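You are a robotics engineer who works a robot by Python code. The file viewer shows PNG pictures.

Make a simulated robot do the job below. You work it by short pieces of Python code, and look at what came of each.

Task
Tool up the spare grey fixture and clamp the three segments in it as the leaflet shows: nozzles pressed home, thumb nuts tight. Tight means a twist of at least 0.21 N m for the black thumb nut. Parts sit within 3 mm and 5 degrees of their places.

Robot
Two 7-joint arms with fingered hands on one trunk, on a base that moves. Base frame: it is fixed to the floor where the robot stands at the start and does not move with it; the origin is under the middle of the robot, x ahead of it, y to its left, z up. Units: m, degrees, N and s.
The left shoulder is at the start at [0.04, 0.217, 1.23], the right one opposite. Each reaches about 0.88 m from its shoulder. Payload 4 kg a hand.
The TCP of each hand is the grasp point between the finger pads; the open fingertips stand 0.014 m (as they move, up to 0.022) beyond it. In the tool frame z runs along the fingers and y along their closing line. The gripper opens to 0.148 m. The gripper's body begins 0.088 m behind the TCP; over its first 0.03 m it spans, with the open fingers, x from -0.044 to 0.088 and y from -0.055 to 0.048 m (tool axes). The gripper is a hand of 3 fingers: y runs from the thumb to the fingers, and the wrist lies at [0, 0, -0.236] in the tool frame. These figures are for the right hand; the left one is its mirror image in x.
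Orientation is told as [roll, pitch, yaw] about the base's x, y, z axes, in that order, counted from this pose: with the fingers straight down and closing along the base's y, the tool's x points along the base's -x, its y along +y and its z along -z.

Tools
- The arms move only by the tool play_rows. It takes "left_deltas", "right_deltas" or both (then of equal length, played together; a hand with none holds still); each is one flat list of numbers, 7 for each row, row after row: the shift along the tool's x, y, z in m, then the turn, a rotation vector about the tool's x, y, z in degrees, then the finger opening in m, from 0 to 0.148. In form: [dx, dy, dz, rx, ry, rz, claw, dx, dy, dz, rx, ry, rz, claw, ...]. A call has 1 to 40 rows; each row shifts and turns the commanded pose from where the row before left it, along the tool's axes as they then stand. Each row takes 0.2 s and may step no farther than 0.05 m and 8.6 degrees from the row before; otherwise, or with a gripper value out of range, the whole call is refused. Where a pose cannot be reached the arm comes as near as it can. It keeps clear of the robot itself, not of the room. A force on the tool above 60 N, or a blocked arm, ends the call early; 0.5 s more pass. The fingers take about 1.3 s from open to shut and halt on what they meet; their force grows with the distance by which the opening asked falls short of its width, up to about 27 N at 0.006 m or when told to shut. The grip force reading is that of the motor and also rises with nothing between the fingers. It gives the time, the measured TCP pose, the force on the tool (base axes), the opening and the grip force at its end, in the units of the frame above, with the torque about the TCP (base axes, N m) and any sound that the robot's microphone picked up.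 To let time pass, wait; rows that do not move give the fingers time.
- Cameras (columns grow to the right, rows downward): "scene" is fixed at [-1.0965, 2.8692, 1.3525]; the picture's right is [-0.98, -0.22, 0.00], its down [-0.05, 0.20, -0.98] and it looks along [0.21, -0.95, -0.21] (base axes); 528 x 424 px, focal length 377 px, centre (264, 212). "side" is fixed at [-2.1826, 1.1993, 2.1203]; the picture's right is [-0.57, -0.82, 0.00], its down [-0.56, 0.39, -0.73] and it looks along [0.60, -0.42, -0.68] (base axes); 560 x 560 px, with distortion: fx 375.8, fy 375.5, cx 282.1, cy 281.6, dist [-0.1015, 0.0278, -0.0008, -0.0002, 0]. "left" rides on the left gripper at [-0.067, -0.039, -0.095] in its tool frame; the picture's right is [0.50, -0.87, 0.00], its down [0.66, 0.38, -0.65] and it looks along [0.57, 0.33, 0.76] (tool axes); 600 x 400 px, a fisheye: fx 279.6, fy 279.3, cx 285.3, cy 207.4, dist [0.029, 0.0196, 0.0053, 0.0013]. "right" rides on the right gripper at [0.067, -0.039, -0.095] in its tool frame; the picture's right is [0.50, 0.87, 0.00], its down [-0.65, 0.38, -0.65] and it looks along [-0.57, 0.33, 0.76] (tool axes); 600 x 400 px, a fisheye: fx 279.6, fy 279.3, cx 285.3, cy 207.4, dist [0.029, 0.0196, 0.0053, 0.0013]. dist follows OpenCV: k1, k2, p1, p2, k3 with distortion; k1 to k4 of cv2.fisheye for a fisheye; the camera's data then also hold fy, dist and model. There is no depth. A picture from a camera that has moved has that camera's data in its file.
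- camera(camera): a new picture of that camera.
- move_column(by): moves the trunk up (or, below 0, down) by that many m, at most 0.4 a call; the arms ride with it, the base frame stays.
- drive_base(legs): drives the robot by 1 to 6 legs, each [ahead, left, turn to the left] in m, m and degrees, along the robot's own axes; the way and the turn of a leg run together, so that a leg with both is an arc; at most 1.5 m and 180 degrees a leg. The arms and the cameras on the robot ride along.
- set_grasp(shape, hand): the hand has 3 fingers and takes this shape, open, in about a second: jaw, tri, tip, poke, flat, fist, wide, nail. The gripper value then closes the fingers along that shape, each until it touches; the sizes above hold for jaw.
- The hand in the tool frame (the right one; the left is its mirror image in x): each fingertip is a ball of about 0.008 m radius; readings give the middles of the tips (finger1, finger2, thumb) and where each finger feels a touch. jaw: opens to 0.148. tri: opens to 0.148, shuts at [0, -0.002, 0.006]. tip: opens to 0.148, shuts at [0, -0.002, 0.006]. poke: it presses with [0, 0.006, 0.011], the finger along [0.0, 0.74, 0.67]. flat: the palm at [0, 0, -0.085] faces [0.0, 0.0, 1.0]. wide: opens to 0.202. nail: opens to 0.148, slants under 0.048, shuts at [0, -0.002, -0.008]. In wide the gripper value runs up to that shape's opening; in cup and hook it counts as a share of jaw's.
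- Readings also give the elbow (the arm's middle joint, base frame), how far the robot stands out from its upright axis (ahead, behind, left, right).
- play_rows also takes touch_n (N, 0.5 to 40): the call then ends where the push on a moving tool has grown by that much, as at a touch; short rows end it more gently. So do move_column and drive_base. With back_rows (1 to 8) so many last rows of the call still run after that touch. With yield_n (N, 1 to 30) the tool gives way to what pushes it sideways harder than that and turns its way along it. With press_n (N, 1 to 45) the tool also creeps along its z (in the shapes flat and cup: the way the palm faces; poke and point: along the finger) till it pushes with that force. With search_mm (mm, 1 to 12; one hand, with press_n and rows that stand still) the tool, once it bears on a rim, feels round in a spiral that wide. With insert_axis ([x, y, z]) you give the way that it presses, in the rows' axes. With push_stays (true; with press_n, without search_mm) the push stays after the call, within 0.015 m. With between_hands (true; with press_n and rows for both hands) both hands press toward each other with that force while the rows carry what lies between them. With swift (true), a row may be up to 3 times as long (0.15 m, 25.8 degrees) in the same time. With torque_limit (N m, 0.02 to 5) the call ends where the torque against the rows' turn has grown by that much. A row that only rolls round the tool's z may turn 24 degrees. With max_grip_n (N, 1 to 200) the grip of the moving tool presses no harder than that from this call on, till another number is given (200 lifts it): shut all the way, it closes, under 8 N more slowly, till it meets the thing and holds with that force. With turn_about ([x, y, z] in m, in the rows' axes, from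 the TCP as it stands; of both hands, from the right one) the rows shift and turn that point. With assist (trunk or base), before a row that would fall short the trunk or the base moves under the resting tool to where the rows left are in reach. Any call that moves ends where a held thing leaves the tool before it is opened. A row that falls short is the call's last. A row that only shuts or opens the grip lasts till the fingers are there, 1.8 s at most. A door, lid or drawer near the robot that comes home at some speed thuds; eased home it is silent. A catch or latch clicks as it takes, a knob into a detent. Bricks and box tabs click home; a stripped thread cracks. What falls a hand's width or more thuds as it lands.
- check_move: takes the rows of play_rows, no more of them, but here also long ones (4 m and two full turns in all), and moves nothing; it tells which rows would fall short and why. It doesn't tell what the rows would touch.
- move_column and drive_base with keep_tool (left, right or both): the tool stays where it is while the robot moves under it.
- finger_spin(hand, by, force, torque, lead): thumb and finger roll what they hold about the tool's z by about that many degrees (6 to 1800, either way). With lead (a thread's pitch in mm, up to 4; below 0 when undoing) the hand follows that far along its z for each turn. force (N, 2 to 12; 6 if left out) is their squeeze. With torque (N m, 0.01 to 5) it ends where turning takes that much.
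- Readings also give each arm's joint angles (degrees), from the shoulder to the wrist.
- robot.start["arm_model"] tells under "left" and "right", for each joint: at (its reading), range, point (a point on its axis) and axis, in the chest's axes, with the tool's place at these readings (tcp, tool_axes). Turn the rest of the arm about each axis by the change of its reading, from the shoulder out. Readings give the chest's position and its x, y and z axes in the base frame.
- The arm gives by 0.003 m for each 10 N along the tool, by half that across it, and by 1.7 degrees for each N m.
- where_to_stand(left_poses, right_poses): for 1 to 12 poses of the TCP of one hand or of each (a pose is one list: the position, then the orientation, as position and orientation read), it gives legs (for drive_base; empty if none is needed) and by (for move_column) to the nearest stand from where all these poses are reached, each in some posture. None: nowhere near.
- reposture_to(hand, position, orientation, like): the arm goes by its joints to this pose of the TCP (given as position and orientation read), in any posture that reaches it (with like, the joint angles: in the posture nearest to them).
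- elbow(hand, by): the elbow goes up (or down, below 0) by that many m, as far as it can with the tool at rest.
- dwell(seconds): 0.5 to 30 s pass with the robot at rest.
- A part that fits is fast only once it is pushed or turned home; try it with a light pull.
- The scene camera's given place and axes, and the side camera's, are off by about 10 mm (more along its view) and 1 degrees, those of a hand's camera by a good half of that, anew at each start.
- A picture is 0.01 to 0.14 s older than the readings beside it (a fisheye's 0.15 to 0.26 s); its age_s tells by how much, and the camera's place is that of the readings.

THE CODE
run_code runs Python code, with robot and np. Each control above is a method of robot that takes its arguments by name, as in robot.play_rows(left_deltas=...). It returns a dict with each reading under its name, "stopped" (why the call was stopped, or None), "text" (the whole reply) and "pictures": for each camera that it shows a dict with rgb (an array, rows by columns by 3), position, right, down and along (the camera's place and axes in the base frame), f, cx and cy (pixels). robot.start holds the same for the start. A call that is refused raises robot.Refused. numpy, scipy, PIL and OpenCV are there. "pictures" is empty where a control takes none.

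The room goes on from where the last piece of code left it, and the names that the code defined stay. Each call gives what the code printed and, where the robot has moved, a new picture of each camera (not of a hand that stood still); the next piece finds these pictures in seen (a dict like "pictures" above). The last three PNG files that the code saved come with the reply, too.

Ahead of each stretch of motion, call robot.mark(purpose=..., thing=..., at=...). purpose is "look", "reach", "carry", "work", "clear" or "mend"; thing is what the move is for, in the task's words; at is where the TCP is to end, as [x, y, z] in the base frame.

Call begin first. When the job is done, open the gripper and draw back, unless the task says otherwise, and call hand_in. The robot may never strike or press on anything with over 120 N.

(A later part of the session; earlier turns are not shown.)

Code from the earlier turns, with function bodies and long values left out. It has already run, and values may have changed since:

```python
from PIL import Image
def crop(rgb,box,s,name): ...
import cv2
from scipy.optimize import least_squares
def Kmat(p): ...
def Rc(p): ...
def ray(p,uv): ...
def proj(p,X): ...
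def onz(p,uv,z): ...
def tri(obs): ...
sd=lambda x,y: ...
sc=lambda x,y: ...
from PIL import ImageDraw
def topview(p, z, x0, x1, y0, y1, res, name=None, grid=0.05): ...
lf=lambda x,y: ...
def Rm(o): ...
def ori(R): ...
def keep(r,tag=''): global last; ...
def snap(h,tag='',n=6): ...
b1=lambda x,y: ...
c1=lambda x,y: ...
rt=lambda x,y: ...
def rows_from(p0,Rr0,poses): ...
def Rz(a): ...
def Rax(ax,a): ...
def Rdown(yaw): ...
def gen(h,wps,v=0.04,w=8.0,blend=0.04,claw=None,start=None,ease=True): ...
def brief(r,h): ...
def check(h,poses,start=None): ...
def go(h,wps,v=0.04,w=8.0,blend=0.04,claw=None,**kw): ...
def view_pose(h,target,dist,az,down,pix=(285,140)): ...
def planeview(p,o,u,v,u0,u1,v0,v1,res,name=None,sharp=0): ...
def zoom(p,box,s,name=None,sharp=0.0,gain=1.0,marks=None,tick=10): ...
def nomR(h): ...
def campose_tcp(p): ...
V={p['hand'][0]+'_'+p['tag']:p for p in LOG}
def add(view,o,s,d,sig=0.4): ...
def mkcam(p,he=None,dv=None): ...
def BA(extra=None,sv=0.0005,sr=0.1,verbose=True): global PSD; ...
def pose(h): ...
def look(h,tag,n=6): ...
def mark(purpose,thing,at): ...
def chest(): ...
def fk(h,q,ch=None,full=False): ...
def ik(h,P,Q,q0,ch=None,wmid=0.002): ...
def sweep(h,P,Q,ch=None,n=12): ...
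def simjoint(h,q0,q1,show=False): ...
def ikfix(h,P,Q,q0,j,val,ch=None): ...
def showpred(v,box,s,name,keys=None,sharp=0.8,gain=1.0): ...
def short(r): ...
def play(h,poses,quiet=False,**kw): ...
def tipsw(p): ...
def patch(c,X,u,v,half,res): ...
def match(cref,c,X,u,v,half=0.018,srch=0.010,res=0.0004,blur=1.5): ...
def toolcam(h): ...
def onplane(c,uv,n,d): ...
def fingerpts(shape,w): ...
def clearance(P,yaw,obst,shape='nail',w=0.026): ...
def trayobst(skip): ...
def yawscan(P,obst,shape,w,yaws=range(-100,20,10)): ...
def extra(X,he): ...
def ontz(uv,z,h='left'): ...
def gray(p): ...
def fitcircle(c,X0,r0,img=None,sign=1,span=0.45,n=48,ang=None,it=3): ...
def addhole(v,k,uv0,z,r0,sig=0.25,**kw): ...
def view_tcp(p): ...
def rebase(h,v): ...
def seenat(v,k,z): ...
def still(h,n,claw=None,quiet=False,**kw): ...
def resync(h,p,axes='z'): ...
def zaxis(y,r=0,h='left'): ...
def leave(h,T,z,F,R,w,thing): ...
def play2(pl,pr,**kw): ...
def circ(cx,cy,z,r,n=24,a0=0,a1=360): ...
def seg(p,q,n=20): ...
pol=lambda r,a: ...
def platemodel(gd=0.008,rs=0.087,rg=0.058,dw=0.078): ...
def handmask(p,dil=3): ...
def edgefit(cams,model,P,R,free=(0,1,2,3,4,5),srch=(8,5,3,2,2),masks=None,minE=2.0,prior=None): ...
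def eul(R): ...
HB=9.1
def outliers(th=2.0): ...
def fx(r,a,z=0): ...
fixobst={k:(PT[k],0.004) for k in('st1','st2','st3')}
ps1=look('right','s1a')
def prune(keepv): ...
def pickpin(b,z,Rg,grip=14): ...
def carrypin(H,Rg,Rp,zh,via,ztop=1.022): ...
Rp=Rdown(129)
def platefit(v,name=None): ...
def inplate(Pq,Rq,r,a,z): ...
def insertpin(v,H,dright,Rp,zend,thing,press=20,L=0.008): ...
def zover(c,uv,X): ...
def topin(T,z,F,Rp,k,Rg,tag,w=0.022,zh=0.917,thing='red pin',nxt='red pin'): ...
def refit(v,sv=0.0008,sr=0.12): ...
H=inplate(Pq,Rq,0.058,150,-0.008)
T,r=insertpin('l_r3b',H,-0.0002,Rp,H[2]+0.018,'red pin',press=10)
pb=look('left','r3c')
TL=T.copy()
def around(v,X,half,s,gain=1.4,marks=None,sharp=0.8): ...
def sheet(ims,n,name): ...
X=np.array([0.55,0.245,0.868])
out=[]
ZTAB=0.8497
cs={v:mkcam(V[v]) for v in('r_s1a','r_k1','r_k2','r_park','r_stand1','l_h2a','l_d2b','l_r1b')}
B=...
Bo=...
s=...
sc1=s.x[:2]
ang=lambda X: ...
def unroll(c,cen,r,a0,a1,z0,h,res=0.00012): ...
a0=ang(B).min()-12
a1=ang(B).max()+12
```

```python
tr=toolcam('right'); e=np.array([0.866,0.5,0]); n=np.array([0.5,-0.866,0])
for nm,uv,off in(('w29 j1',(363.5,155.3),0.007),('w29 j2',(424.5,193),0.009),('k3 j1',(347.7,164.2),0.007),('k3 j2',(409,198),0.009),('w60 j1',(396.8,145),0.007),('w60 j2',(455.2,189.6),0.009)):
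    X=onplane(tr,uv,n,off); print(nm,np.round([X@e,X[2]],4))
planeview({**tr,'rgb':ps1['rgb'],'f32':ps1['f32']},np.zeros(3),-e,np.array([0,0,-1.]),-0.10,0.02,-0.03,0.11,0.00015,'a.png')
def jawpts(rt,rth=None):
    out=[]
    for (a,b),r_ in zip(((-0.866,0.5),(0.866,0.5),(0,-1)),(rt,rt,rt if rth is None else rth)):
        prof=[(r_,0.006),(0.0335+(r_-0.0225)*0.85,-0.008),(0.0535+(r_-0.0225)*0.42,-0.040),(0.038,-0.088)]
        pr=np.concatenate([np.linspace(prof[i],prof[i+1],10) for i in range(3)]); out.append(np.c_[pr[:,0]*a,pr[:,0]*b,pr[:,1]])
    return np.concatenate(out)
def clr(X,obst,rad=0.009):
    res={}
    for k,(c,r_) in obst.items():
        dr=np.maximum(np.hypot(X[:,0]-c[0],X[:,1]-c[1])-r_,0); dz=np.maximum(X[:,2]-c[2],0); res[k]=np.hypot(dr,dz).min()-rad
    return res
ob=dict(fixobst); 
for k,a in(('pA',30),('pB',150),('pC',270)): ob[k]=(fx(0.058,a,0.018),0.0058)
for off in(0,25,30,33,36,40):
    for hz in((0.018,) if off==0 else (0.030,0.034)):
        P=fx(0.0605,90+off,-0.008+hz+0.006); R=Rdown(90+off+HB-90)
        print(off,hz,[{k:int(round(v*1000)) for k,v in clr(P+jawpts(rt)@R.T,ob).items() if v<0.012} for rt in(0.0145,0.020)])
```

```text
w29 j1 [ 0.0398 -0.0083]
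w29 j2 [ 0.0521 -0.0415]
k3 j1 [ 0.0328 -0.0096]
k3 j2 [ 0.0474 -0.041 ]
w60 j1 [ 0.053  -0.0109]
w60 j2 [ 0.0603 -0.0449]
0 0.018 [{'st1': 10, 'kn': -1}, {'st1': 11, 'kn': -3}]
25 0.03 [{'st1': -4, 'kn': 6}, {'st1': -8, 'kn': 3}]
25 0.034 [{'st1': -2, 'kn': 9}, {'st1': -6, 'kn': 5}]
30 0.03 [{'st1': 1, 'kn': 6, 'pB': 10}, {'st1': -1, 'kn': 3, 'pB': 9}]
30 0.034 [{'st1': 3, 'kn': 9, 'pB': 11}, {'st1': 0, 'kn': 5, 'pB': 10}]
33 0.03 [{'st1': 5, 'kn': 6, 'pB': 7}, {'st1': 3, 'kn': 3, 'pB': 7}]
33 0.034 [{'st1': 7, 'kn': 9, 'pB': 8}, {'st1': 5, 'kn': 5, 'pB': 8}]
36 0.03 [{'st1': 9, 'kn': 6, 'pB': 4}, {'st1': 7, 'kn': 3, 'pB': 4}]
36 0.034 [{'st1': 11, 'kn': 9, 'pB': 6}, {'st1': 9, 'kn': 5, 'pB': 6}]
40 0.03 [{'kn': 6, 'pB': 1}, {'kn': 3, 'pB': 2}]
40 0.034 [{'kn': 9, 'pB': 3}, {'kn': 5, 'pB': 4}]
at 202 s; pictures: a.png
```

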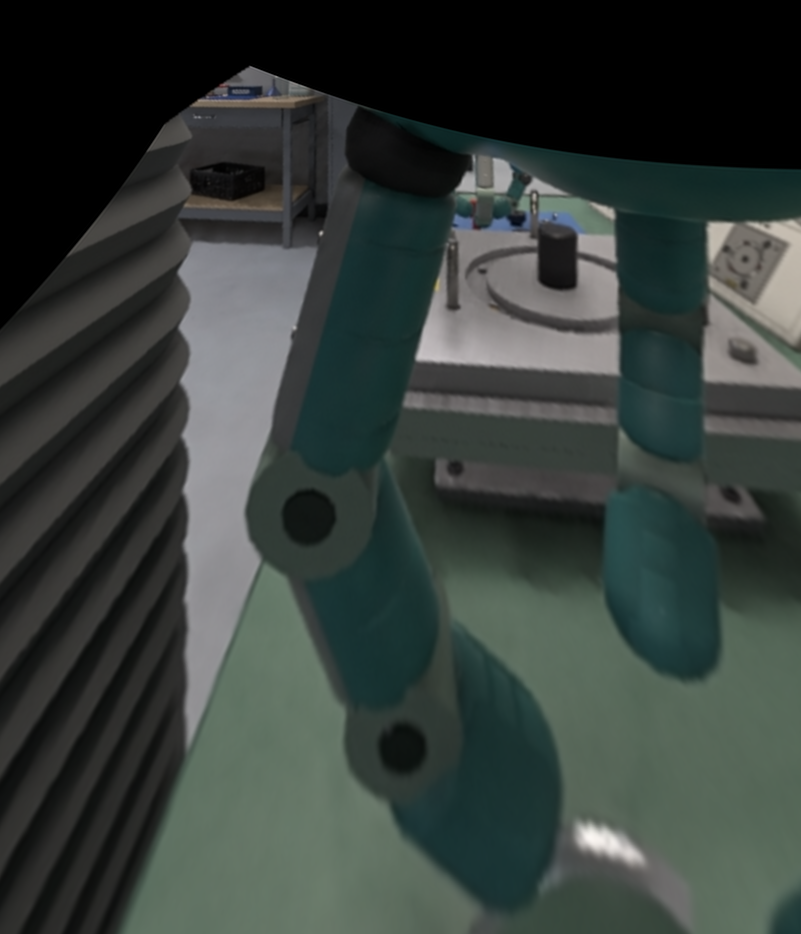

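```python
import inspect
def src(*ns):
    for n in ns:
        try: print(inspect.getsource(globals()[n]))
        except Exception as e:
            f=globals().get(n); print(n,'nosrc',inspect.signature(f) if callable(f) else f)
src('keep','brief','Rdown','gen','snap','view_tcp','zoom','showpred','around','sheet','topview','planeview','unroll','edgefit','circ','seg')
```

```text
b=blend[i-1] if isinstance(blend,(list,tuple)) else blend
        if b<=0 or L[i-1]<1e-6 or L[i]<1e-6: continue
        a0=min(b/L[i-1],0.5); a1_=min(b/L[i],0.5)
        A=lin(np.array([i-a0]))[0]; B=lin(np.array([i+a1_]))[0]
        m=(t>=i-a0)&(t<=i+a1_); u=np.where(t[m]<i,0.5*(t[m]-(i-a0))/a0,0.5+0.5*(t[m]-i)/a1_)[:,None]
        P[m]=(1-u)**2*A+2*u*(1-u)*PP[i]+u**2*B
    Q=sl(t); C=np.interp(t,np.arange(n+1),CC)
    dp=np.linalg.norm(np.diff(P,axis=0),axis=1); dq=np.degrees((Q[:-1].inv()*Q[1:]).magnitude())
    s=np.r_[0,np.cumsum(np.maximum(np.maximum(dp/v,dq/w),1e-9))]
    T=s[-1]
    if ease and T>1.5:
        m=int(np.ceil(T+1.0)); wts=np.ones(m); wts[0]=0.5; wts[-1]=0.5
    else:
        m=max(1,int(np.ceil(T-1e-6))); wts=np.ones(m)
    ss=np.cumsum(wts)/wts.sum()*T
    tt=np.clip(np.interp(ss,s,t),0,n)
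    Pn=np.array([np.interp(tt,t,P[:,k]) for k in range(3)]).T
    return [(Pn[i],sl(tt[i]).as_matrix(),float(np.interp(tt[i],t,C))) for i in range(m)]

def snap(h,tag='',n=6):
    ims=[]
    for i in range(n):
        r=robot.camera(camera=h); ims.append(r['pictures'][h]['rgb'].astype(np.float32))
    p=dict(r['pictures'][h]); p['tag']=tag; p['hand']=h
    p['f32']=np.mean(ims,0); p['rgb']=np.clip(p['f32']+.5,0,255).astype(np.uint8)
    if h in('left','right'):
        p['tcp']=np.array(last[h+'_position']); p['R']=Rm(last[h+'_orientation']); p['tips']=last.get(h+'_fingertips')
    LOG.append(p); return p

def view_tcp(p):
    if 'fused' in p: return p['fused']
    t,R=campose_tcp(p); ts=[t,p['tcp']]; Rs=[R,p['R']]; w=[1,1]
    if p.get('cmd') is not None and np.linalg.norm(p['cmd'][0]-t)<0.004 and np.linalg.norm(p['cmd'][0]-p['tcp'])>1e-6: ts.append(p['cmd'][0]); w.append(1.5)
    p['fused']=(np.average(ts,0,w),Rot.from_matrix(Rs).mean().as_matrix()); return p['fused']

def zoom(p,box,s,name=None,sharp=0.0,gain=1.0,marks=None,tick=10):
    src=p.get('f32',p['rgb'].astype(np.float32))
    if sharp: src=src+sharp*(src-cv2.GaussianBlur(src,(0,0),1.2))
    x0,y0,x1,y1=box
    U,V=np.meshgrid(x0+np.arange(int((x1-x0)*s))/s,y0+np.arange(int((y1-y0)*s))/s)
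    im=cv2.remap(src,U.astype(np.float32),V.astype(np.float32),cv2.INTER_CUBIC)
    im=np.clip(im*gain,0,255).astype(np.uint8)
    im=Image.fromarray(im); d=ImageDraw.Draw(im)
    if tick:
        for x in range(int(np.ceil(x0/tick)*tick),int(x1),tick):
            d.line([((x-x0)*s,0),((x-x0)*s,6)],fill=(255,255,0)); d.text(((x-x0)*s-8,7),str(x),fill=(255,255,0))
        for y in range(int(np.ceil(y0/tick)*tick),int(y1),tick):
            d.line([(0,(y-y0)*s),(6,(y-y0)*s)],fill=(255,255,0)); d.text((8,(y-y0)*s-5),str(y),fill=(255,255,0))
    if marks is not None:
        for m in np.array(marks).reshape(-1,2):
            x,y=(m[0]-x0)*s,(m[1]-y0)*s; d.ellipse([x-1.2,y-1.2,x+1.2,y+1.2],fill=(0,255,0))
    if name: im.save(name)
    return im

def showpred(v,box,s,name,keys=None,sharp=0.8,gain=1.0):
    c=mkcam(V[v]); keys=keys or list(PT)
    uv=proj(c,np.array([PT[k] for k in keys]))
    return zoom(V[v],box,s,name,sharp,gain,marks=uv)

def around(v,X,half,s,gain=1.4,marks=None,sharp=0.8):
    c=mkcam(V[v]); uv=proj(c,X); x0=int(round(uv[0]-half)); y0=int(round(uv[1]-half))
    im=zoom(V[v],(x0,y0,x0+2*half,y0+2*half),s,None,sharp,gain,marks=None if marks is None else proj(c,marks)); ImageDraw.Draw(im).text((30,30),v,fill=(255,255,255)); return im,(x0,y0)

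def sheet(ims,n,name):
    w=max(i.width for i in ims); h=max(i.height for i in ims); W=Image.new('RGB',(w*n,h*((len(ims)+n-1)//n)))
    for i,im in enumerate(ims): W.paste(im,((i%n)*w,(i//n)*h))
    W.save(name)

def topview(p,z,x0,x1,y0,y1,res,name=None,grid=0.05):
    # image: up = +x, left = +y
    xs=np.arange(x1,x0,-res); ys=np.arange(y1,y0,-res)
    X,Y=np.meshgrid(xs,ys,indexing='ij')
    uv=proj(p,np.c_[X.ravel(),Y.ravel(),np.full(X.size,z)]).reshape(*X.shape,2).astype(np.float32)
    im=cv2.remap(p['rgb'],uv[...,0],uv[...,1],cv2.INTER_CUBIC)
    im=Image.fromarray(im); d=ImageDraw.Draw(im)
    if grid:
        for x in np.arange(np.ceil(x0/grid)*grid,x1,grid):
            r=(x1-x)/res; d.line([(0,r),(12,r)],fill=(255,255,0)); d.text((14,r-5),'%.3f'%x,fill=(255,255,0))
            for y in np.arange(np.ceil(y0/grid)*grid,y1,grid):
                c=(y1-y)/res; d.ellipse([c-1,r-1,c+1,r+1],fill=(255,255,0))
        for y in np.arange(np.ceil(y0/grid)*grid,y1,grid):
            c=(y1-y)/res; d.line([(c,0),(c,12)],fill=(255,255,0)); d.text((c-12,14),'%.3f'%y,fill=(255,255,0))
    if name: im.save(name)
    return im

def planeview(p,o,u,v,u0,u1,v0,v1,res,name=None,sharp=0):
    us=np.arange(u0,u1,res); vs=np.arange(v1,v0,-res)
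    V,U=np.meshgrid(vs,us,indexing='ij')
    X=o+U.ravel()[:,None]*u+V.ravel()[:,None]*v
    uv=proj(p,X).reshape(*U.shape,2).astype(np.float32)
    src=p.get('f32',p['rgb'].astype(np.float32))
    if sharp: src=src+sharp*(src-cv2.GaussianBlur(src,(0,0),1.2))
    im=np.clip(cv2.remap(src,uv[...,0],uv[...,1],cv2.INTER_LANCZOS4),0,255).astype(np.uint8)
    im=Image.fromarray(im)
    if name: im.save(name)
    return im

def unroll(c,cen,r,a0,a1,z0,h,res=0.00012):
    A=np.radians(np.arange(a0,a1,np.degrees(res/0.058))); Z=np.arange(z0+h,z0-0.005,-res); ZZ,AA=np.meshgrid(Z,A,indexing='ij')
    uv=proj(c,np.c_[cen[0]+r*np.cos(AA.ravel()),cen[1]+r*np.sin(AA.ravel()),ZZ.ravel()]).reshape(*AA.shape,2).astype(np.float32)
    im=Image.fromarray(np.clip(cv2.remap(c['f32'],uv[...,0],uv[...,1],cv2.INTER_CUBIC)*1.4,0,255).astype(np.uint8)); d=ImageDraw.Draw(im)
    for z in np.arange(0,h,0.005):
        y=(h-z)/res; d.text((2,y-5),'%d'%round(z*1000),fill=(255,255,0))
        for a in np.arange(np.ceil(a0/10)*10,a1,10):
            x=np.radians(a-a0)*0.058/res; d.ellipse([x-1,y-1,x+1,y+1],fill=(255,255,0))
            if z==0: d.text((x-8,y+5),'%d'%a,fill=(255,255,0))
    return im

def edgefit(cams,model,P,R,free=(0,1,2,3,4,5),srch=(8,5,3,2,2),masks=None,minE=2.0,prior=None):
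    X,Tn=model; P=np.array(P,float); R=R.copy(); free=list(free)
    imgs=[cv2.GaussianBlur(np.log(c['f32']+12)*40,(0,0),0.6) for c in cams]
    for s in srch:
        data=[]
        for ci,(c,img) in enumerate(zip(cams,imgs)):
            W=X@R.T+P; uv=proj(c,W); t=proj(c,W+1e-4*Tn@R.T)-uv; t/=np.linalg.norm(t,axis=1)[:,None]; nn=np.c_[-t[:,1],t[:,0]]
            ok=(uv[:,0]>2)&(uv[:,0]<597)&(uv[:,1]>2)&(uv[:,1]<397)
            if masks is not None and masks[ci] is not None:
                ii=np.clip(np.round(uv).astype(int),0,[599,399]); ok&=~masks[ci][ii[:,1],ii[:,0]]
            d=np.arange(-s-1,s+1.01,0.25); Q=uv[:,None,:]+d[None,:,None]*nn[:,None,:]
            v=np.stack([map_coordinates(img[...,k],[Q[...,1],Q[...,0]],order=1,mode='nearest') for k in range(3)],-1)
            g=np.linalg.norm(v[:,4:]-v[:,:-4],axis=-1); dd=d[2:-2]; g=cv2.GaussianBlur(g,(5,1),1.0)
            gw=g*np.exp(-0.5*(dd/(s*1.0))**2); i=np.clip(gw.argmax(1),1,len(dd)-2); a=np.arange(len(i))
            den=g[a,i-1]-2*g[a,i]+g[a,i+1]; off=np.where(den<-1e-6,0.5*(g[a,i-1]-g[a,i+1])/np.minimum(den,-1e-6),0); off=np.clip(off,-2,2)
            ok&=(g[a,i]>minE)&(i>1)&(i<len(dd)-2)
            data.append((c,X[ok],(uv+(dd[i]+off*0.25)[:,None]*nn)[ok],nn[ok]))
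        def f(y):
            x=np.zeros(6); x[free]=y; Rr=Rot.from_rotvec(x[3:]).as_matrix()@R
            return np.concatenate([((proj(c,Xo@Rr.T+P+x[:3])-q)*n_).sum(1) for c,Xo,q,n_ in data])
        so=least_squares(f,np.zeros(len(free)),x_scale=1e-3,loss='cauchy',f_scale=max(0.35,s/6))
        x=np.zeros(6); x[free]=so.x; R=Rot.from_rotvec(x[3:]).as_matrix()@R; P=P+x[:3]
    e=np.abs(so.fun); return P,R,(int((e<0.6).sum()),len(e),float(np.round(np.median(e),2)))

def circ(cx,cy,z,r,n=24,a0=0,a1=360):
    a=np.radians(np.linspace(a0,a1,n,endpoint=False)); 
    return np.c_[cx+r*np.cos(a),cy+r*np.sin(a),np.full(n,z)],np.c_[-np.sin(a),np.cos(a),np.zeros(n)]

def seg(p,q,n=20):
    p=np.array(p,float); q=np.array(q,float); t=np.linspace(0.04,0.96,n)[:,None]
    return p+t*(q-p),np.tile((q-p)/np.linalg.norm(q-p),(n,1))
at 202 s; pictures: none, as the robot has not moved
```

```python
leave('left',TL,0.9445,9,Rp,0.022,'red pin')
mark('clear','red pin',(0.50,0.70,1.02))
go('left',[((TL[0],TL[1],1.01),Rp,0.022),((0.50,0.70,1.02),Rdown(120),0.03)],v=0.04,blend=[0.02])
pb=look('left','w6')
zoom(V['l_w6'],(0,0,600,400),2.4,'a.png',0.5,gain=1.3,tick=20)
pr_=look('right','s1b')
zoom(V['r_s1b'],(0,0,600,400),2.4,'b.png',0.5,gain=1.3,tick=20)
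```

```text
t=206.2 left pos=[0.5018, 0.7017, 1.0214] ori=[0.1, 0.1, 120.3] F=[0.3, 0.1, -0.1] T=[0.0, 0.0, -0.02] w=0.0290 g=0.0 | stopped: None | J [89.4, 61.1, -82.7, 107.8, -128.4, 118.7, 29.0] 
   left joints allow a turn about the tool's z of: [210.0, -170.0]
 look w6 cam-cmd mm [0.57 0.75 0.85] deg [-0.26 -0.01  0.24] | read-cmd [1.8 1.7 1.4] [-0.14  0.04  0.3 ]
 look s1b cam-cmd mm [-1.08  1.35 -0.34] deg [ 0.37 -0.02  0.24] | read-cmd [-1.5   0.    1.46] [ 0.21 -0.07  0.1 ]
at 206 s; pictures: scene, left, side, a.png, b.png
```

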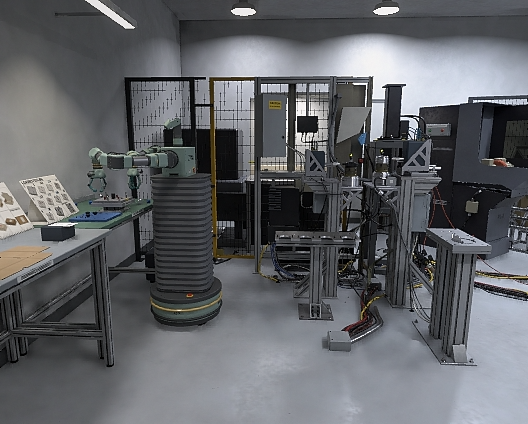

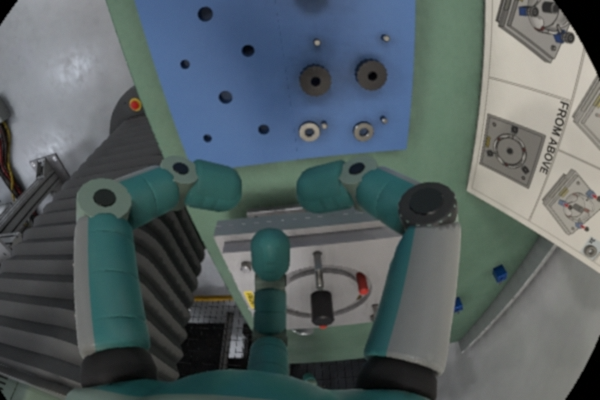

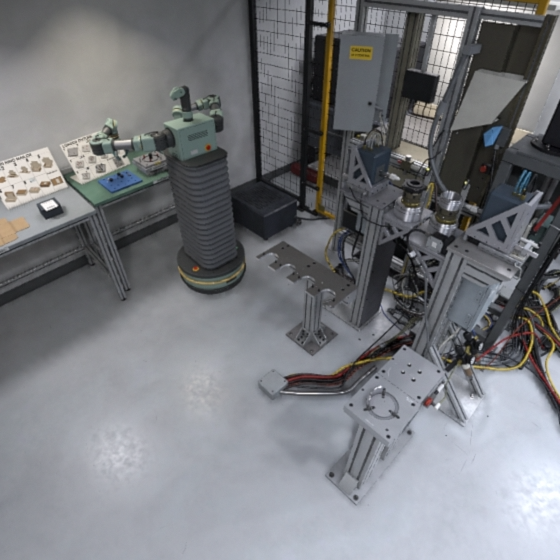

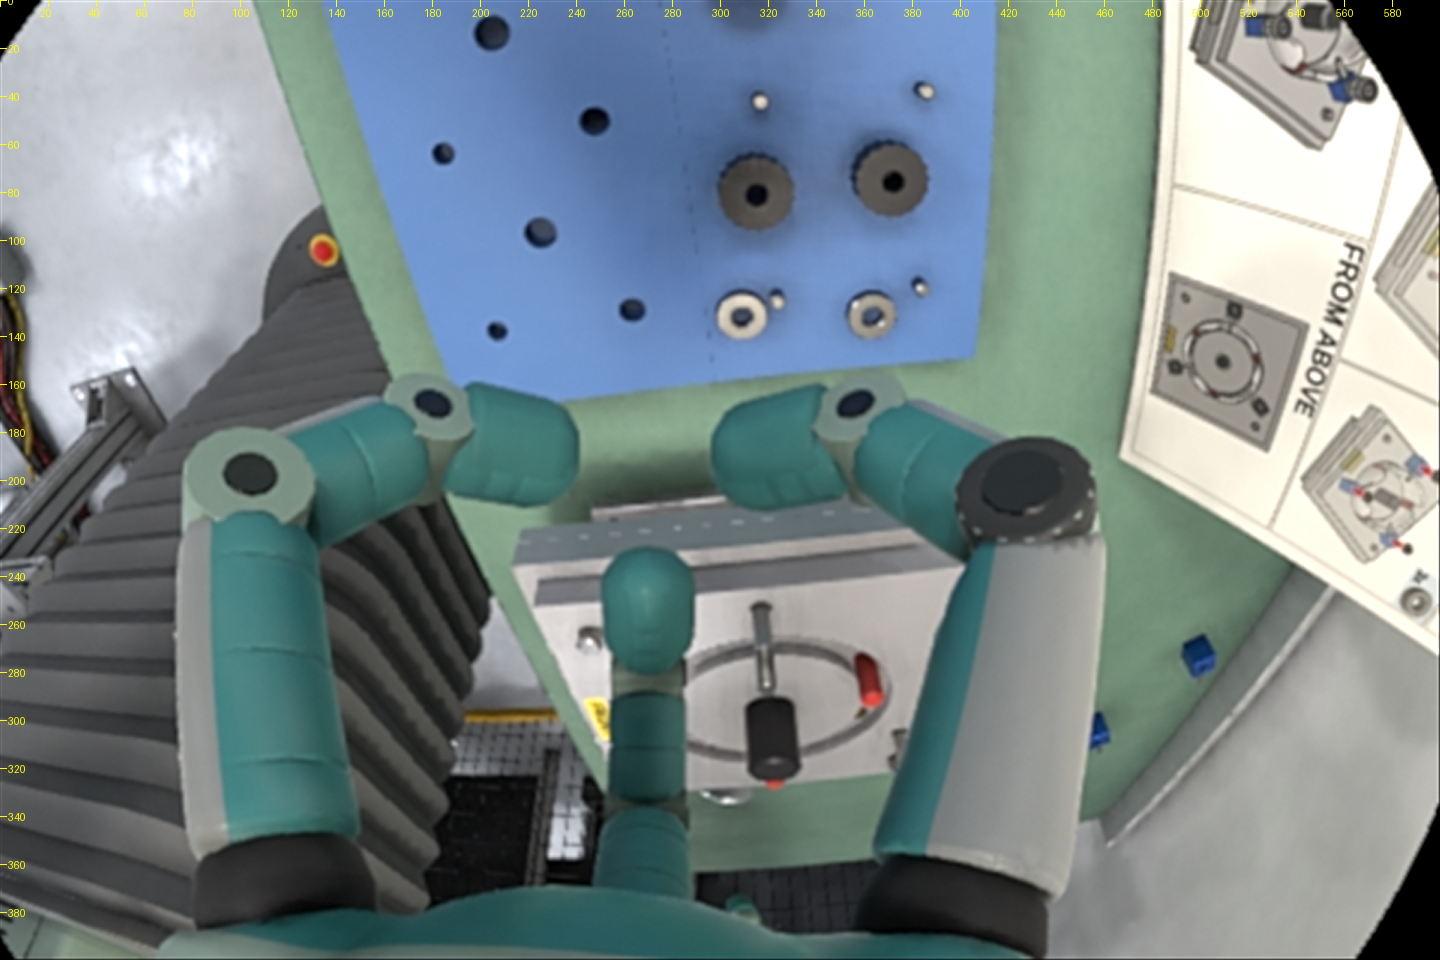

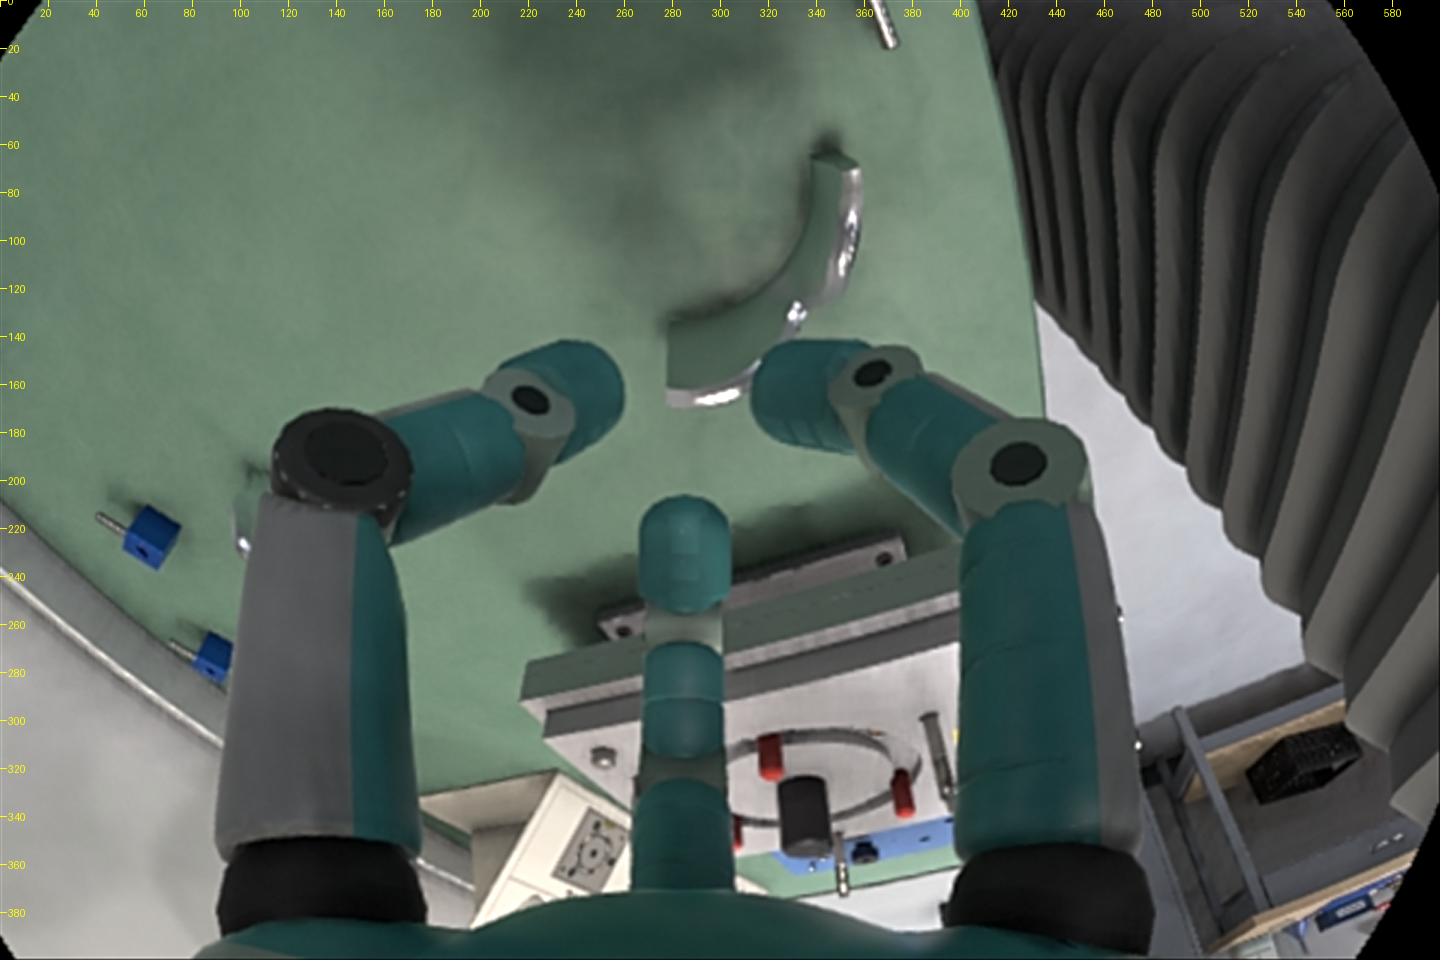

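```python
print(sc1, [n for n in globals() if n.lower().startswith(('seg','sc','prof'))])
GA=163.5
G=np.r_[sc1[:2]+0.0605*np.array([np.cos(np.radians(GA)),np.sin(np.radians(GA))]),ZTAB+0.040]
Rg=Rdown(GA-90)
mark('reach','segment',G)
go('right',[((G[0]+0.005,G[1],0.96),Rg),((G[0],G[1],0.922),Rg)],v=0.03,blend=[0.03],claw=0.032)
p=look('right','s1c')
c=mkcam(p)
mk=np.concatenate([circ(sc1[0],sc1[1],ZTAB,0.054,22,76,186)[0],circ(sc1[0],sc1[1],ZTAB+0.043,0.0575,22,76,186)[0]])
zoom(p,(120,0,450,260),4.4,'a.png',0.6,gain=1.4,marks=proj(c,mk))
```

```text
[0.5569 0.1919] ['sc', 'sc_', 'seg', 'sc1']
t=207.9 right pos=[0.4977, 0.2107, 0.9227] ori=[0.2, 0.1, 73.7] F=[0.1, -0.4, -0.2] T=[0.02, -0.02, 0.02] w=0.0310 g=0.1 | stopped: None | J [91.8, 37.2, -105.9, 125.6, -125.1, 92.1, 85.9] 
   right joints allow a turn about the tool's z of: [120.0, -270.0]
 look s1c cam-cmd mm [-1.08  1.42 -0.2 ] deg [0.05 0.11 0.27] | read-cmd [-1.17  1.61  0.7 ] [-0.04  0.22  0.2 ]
at 208 s; pictures: scene, right, side, a.png
```

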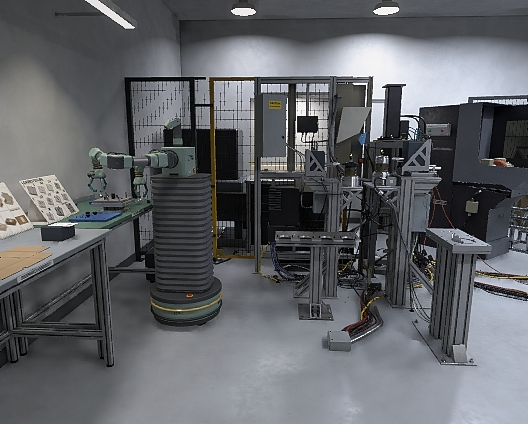

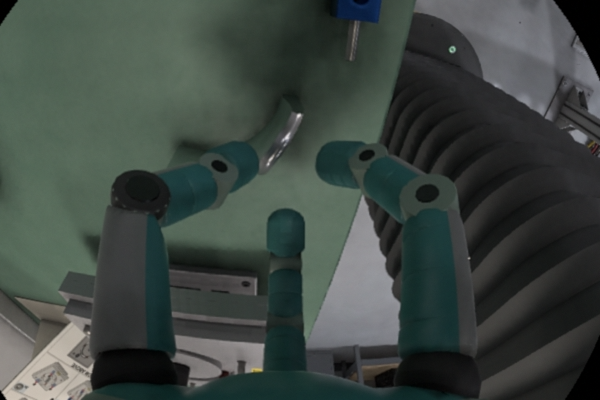

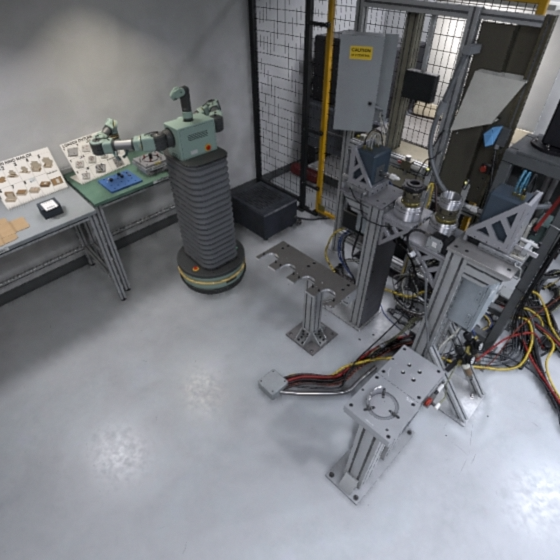

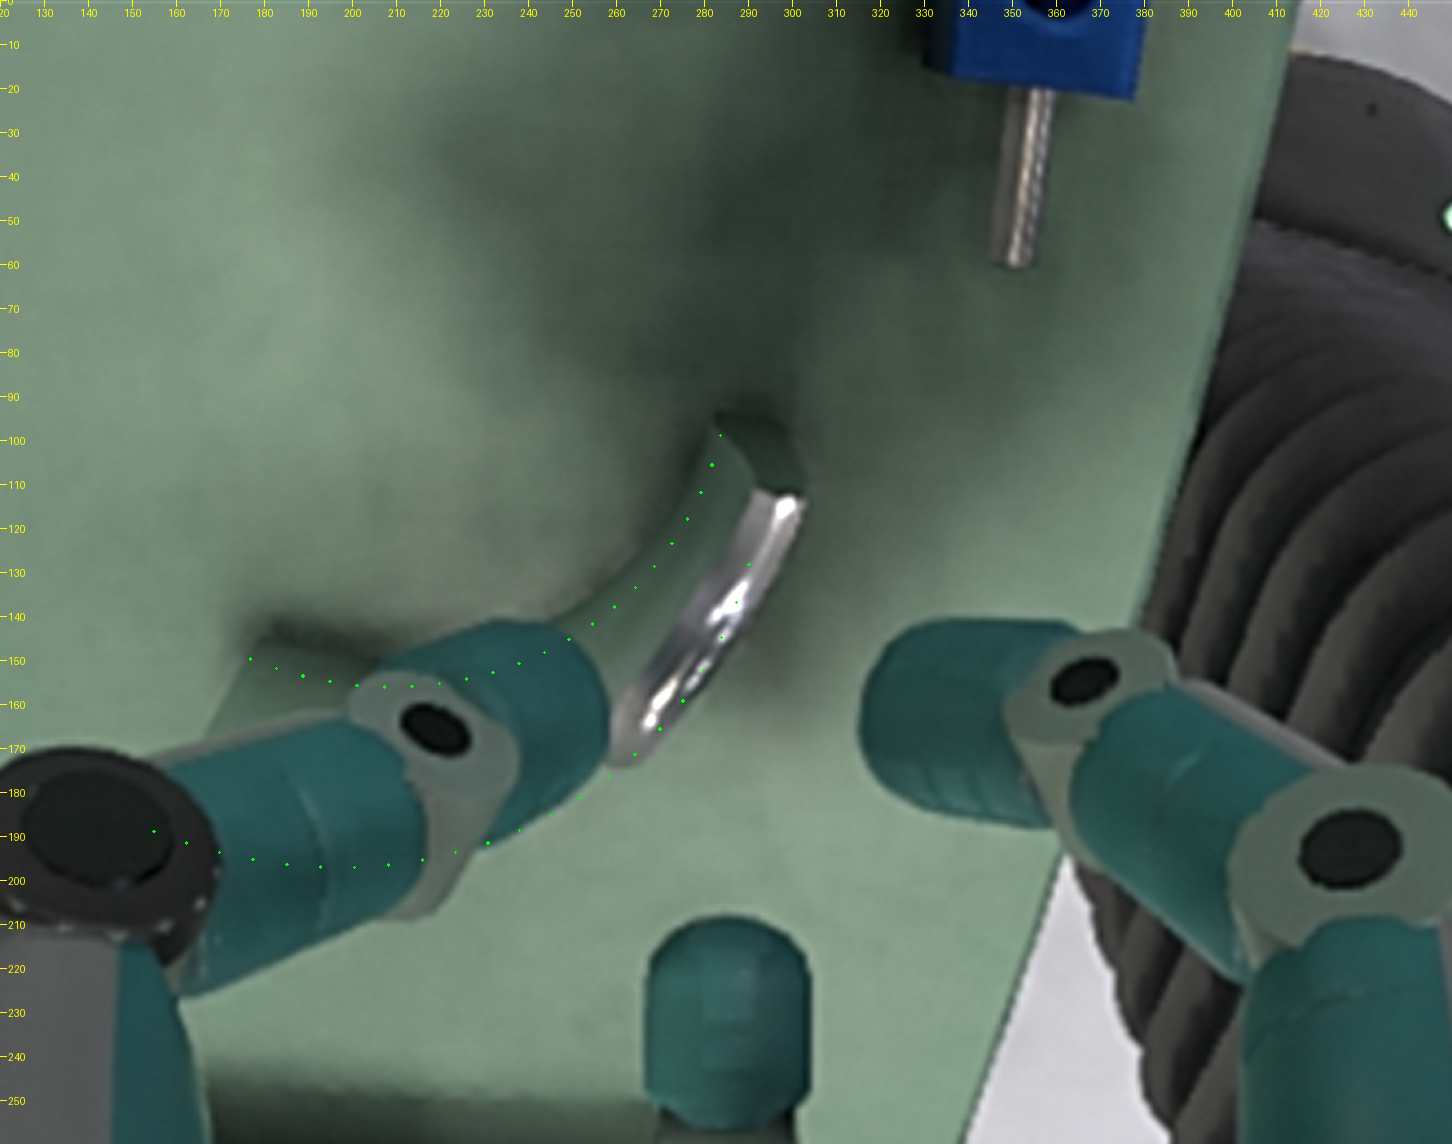

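```python
def enh(v,box,s,name=None,marks=None,sharp=0.6,lo=None,hi=None,tick=10,gam=0.7):
    p=dict(V[v]); src_=p.get('f32',p['rgb'].astype(np.float32))
    x0,y0,x1,y1=box; sub=src_[max(y0,0):y1,max(x0,0):x1]
    lo_=np.percentile(sub,0.5) if lo is None else lo; hi_=np.percentile(sub,97) if hi is None else hi
    p['f32']=(np.clip((src_-lo_)/(hi_-lo_),0,1.5)**gam*230).astype(np.float32)
    return zoom(p,box,s,name,sharp,1.0,marks,tick)
enh('r_s1c',(160,80,320,190),9,'a.png')
enh('r_s1b',(260,45,375,180),9,'b.png')
print(V['r_s1c']['tips'])
for v in V:
    c=mkcam(V[v]); uv=proj(c,np.array([0.518,0.239,0.87])); d=np.linalg.norm(c['position']-[0.518,0.239,0.87])
    if 0<uv[0]<600 and 0<uv[1]<400: print(v,np.round(uv),round(d,3),np.round(c['position'],3))
```

```text
[[0.0214, 0.0119, 0.0057], [-0.0205, 0.0116, 0.0062], [-0.0007, -0.0224, 0.0052]]
r_start [336. 193.] 0.479 [0.311 0.018 1.241]
r_stand1 [155.  28.] 0.409 [0.399 0.361 1.242]
r_park [346.  79.] 0.356 [0.506 0.125 1.207]
l_h2a [547. 102.] 0.291 [0.676 0.398 1.055]
l_h2b [570. 117.] 0.276 [0.678 0.398 1.029]
l_h2c [577. 121.] 0.27 [0.676 0.398 1.021]
l_h3a [524.  52.] 0.255 [0.589 0.399 1.055]
l_h3b [546.  61.] 0.239 [0.59  0.399 1.032]
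l_d2b [471. 196.] 0.318 [0.724 0.376 1.069]
l_d2c [487. 220.] 0.298 [0.725 0.377 1.034]
r_k1 [531. 157.] 0.35 [ 0.65  -0.012  1.075]
l_wait1 [291. 325.] 0.624 [0.497 0.806 1.13 ]
r_k2 [582. 208.] 0.309 [ 0.65  -0.012  0.995]
r_k3 [562. 188.] 0.324 [ 0.65  -0.012  1.025]
r_k4 [396.  87.] 0.303 [0.639 0.181 1.142]
l_wait2 [291. 325.] 0.624 [0.497 0.806 1.13 ]
l_wait3 [291. 325.] 0.624 [0.497 0.806 1.13 ]
l_wait4 [291. 325.] 0.624 [0.497 0.806 1.13 ]
l_wait5 [291. 325.] 0.624 [0.496 0.806 1.13 ]
l_r1a [261. 367.] 0.533 [0.48  0.75  1.017]
r_s1a [334. 130.] 0.244 [0.533 0.129 1.088]
l_r1b [213. 252.] 0.337 [0.559 0.503 1.075]
l_r1c [208. 274.] 0.318 [0.558 0.503 1.044]
l_r2a [264. 377.] 0.612 [0.466 0.831 1.018]
l_r2b [190. 289.] 0.419 [0.596 0.595 1.076]
l_r2c [188. 302.] 0.409 [0.594 0.596 1.054]
l_r2d [184. 307.] 0.404 [0.595 0.595 1.044]
l_r3a [267. 386.] 0.687 [0.454 0.907 1.017]
l_r3b [259. 292.] 0.4 [0.496 0.582 1.074]
l_r3c [258. 312.] 0.384 [0.495 0.58  1.045]
l_w6 [287. 325.] 0.602 [0.507 0.787 1.121]
r_s1b [335. 130.] 0.245 [0.533 0.129 1.088]
r_s1c [244. 173.] 0.185 [0.516 0.133 1.022]
at 208 s; pictures: a.png, b.png
```

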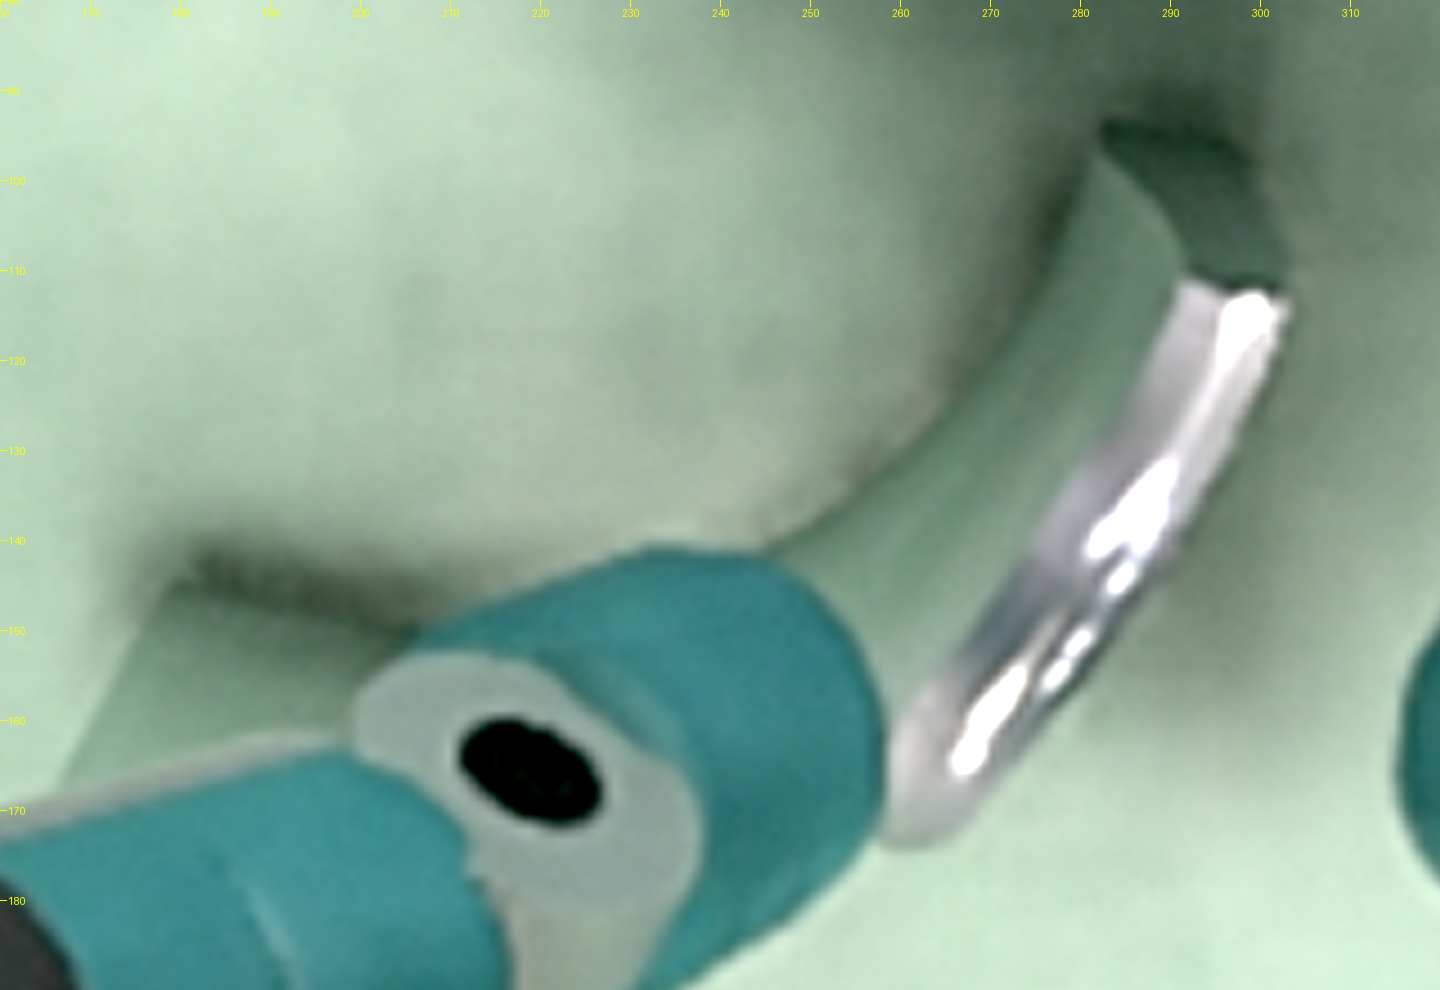

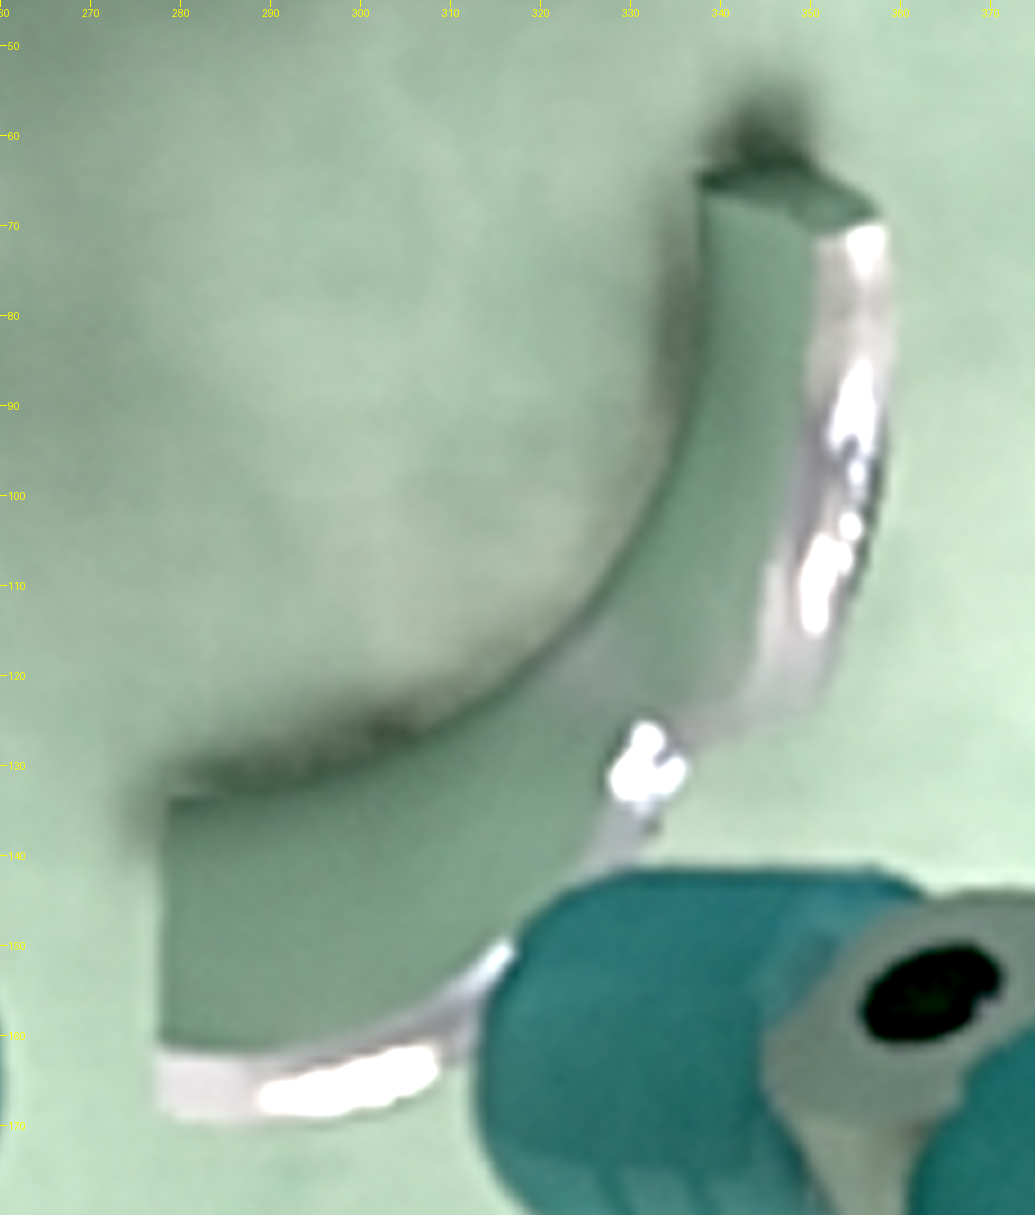

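```python
c1=mkcam(V['r_s1c']); c0=mkcam(V['r_s1b'])
f1=lambda x,y:np.array([160+x/9,80+y/9]); f0=lambda x,y:np.array([260+x/9,45+y/9])
A={'nbi':(f1(1100,120),f0(696,177)),'nbo':(f1(1232,140),f0(805,160)),'nti':(f1(1182,278),f0(815,237)),'nto':(f1(1292,295),f0(888,222)),'fbi':(f1(172,583),f0(166,802))}
for k,(a,b) in A.items():
    X,e=tri([(c1,a),(c0,b)]); print(k,X,e,'on table',onz(c1,a,ZTAB)[:2],onz(c0,b,ZTAB)[:2])
# inner foot outline
in1=[f1(*q) for q in[(1100,120),(1080,195),(1047,275),(1000,350),(950,412),(890,465),(830,512),(775,545),(400,632),(320,622),(250,605),(172,583)]]
in0=[f0(*q) for q in[(698,177),(703,260),(700,340),(692,410),(668,485),(625,565),(570,635),(500,697),(420,745),(340,778),(250,797),(166,802)]]
for c,pts in((c1,in1),(c0,in0)):
    X=onz(c,np.array(pts),ZTAB)[:,:2]
    s=least_squares(lambda x:np.linalg.norm(X-x[:2],axis=1)-x[2],[0.557,0.19,0.052]); print(s.x,np.round(s.fun*1000,1))
    print('az ends',[np.degrees(np.arctan2(*(X[i]-s.x[:2])[::-1])) for i in(0,-1)],'chord',np.linalg.norm(X[0]-X[-1]))
```

```text
nbi [0.5037 0.191  0.8398] [0.8, 0.6] on table [0.5048 0.1875] [0.5045 0.1889]
nbo [0.4926 0.1922 0.8346] [1.9, 1.4] on table [0.4955 0.1866] [0.4941 0.1892]
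nti [0.4977 0.1915 0.867 ] [1.0, 0.8] on table [0.4962 0.1977] [0.4943 0.1968]
nto [0.4891 0.1941 0.8579] [0.7, 0.5] on table [0.4882 0.197 ] [0.4871 0.1966]
fbi [0.571  0.2457 0.8404] [0.4, 0.3] on table [0.5683 0.2397] [0.5694 0.2415]
[0.557  0.1885 0.0524] [-0.2  0.   0.2  0.1  0.1 -0.1 -0.1 -0.1  0.1  0.  -0.2  0.1]
az ends [np.float64(-178.92814776102682), np.float64(77.5111669685408)] chord 0.08227756738883908
[0.5563 0.1918 0.0516] [ 0.5 -0.2 -0.4 -0.1  0.   0.   0.1  0.1  0.1  0.1 -0.  -0.2]
az ends [np.float64(-176.8484744698479), np.float64(75.3256195623472)] chord 0.08371763034684938
at 208 s; pictures: none, as the robot has not moved
```

```python
def enh_around(v,X,half,s,marks=None,**kw):
    c=mkcam(V[v]); uv=proj(c,X); x0=int(round(uv[0]-half)); y0=int(round(uv[1]-half))
    im=enh(v,(x0,y0,x0+2*half,y0+2*half),s,None,None if marks is None else proj(c,marks),**kw); ImageDraw.Draw(im).text((30,30),v,fill=(255,255,255)); return im,(x0,y0)
X0=np.array([0.528,0.225,0.865]); ims=[]; org={}
for v in['l_r1b','l_r1c','r_k4','r_k2','r_k3','l_h3b','l_h2c','l_d2c','l_r3c','r_k1','l_d2b','r_stand1']:
    im,o=enh_around(v,X0,48,7.5); ims.append(im); org[v]=o
sheet(ims[:4],2,'a.png'); sheet(ims[4:8],2,'b.png'); sheet(ims[8:],2,'c.png'); print(org)
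```

```text
{'l_r1b': (174, 209), 'l_r1c': (169, 231), 'r_k4': (341, 23), 'r_k2': (523, 152), 'r_k3': (503, 132), 'l_h3b': (509, -6), 'l_h2c': (537, 53), 'l_d2c': (451, 158), 'l_r3c': (216, 266), 'r_k1': (472, 102), 'l_d2b': (433, 135), 'r_stand1': (97, -19)}
at 208 s; pictures: a.png, b.png, c.png
```

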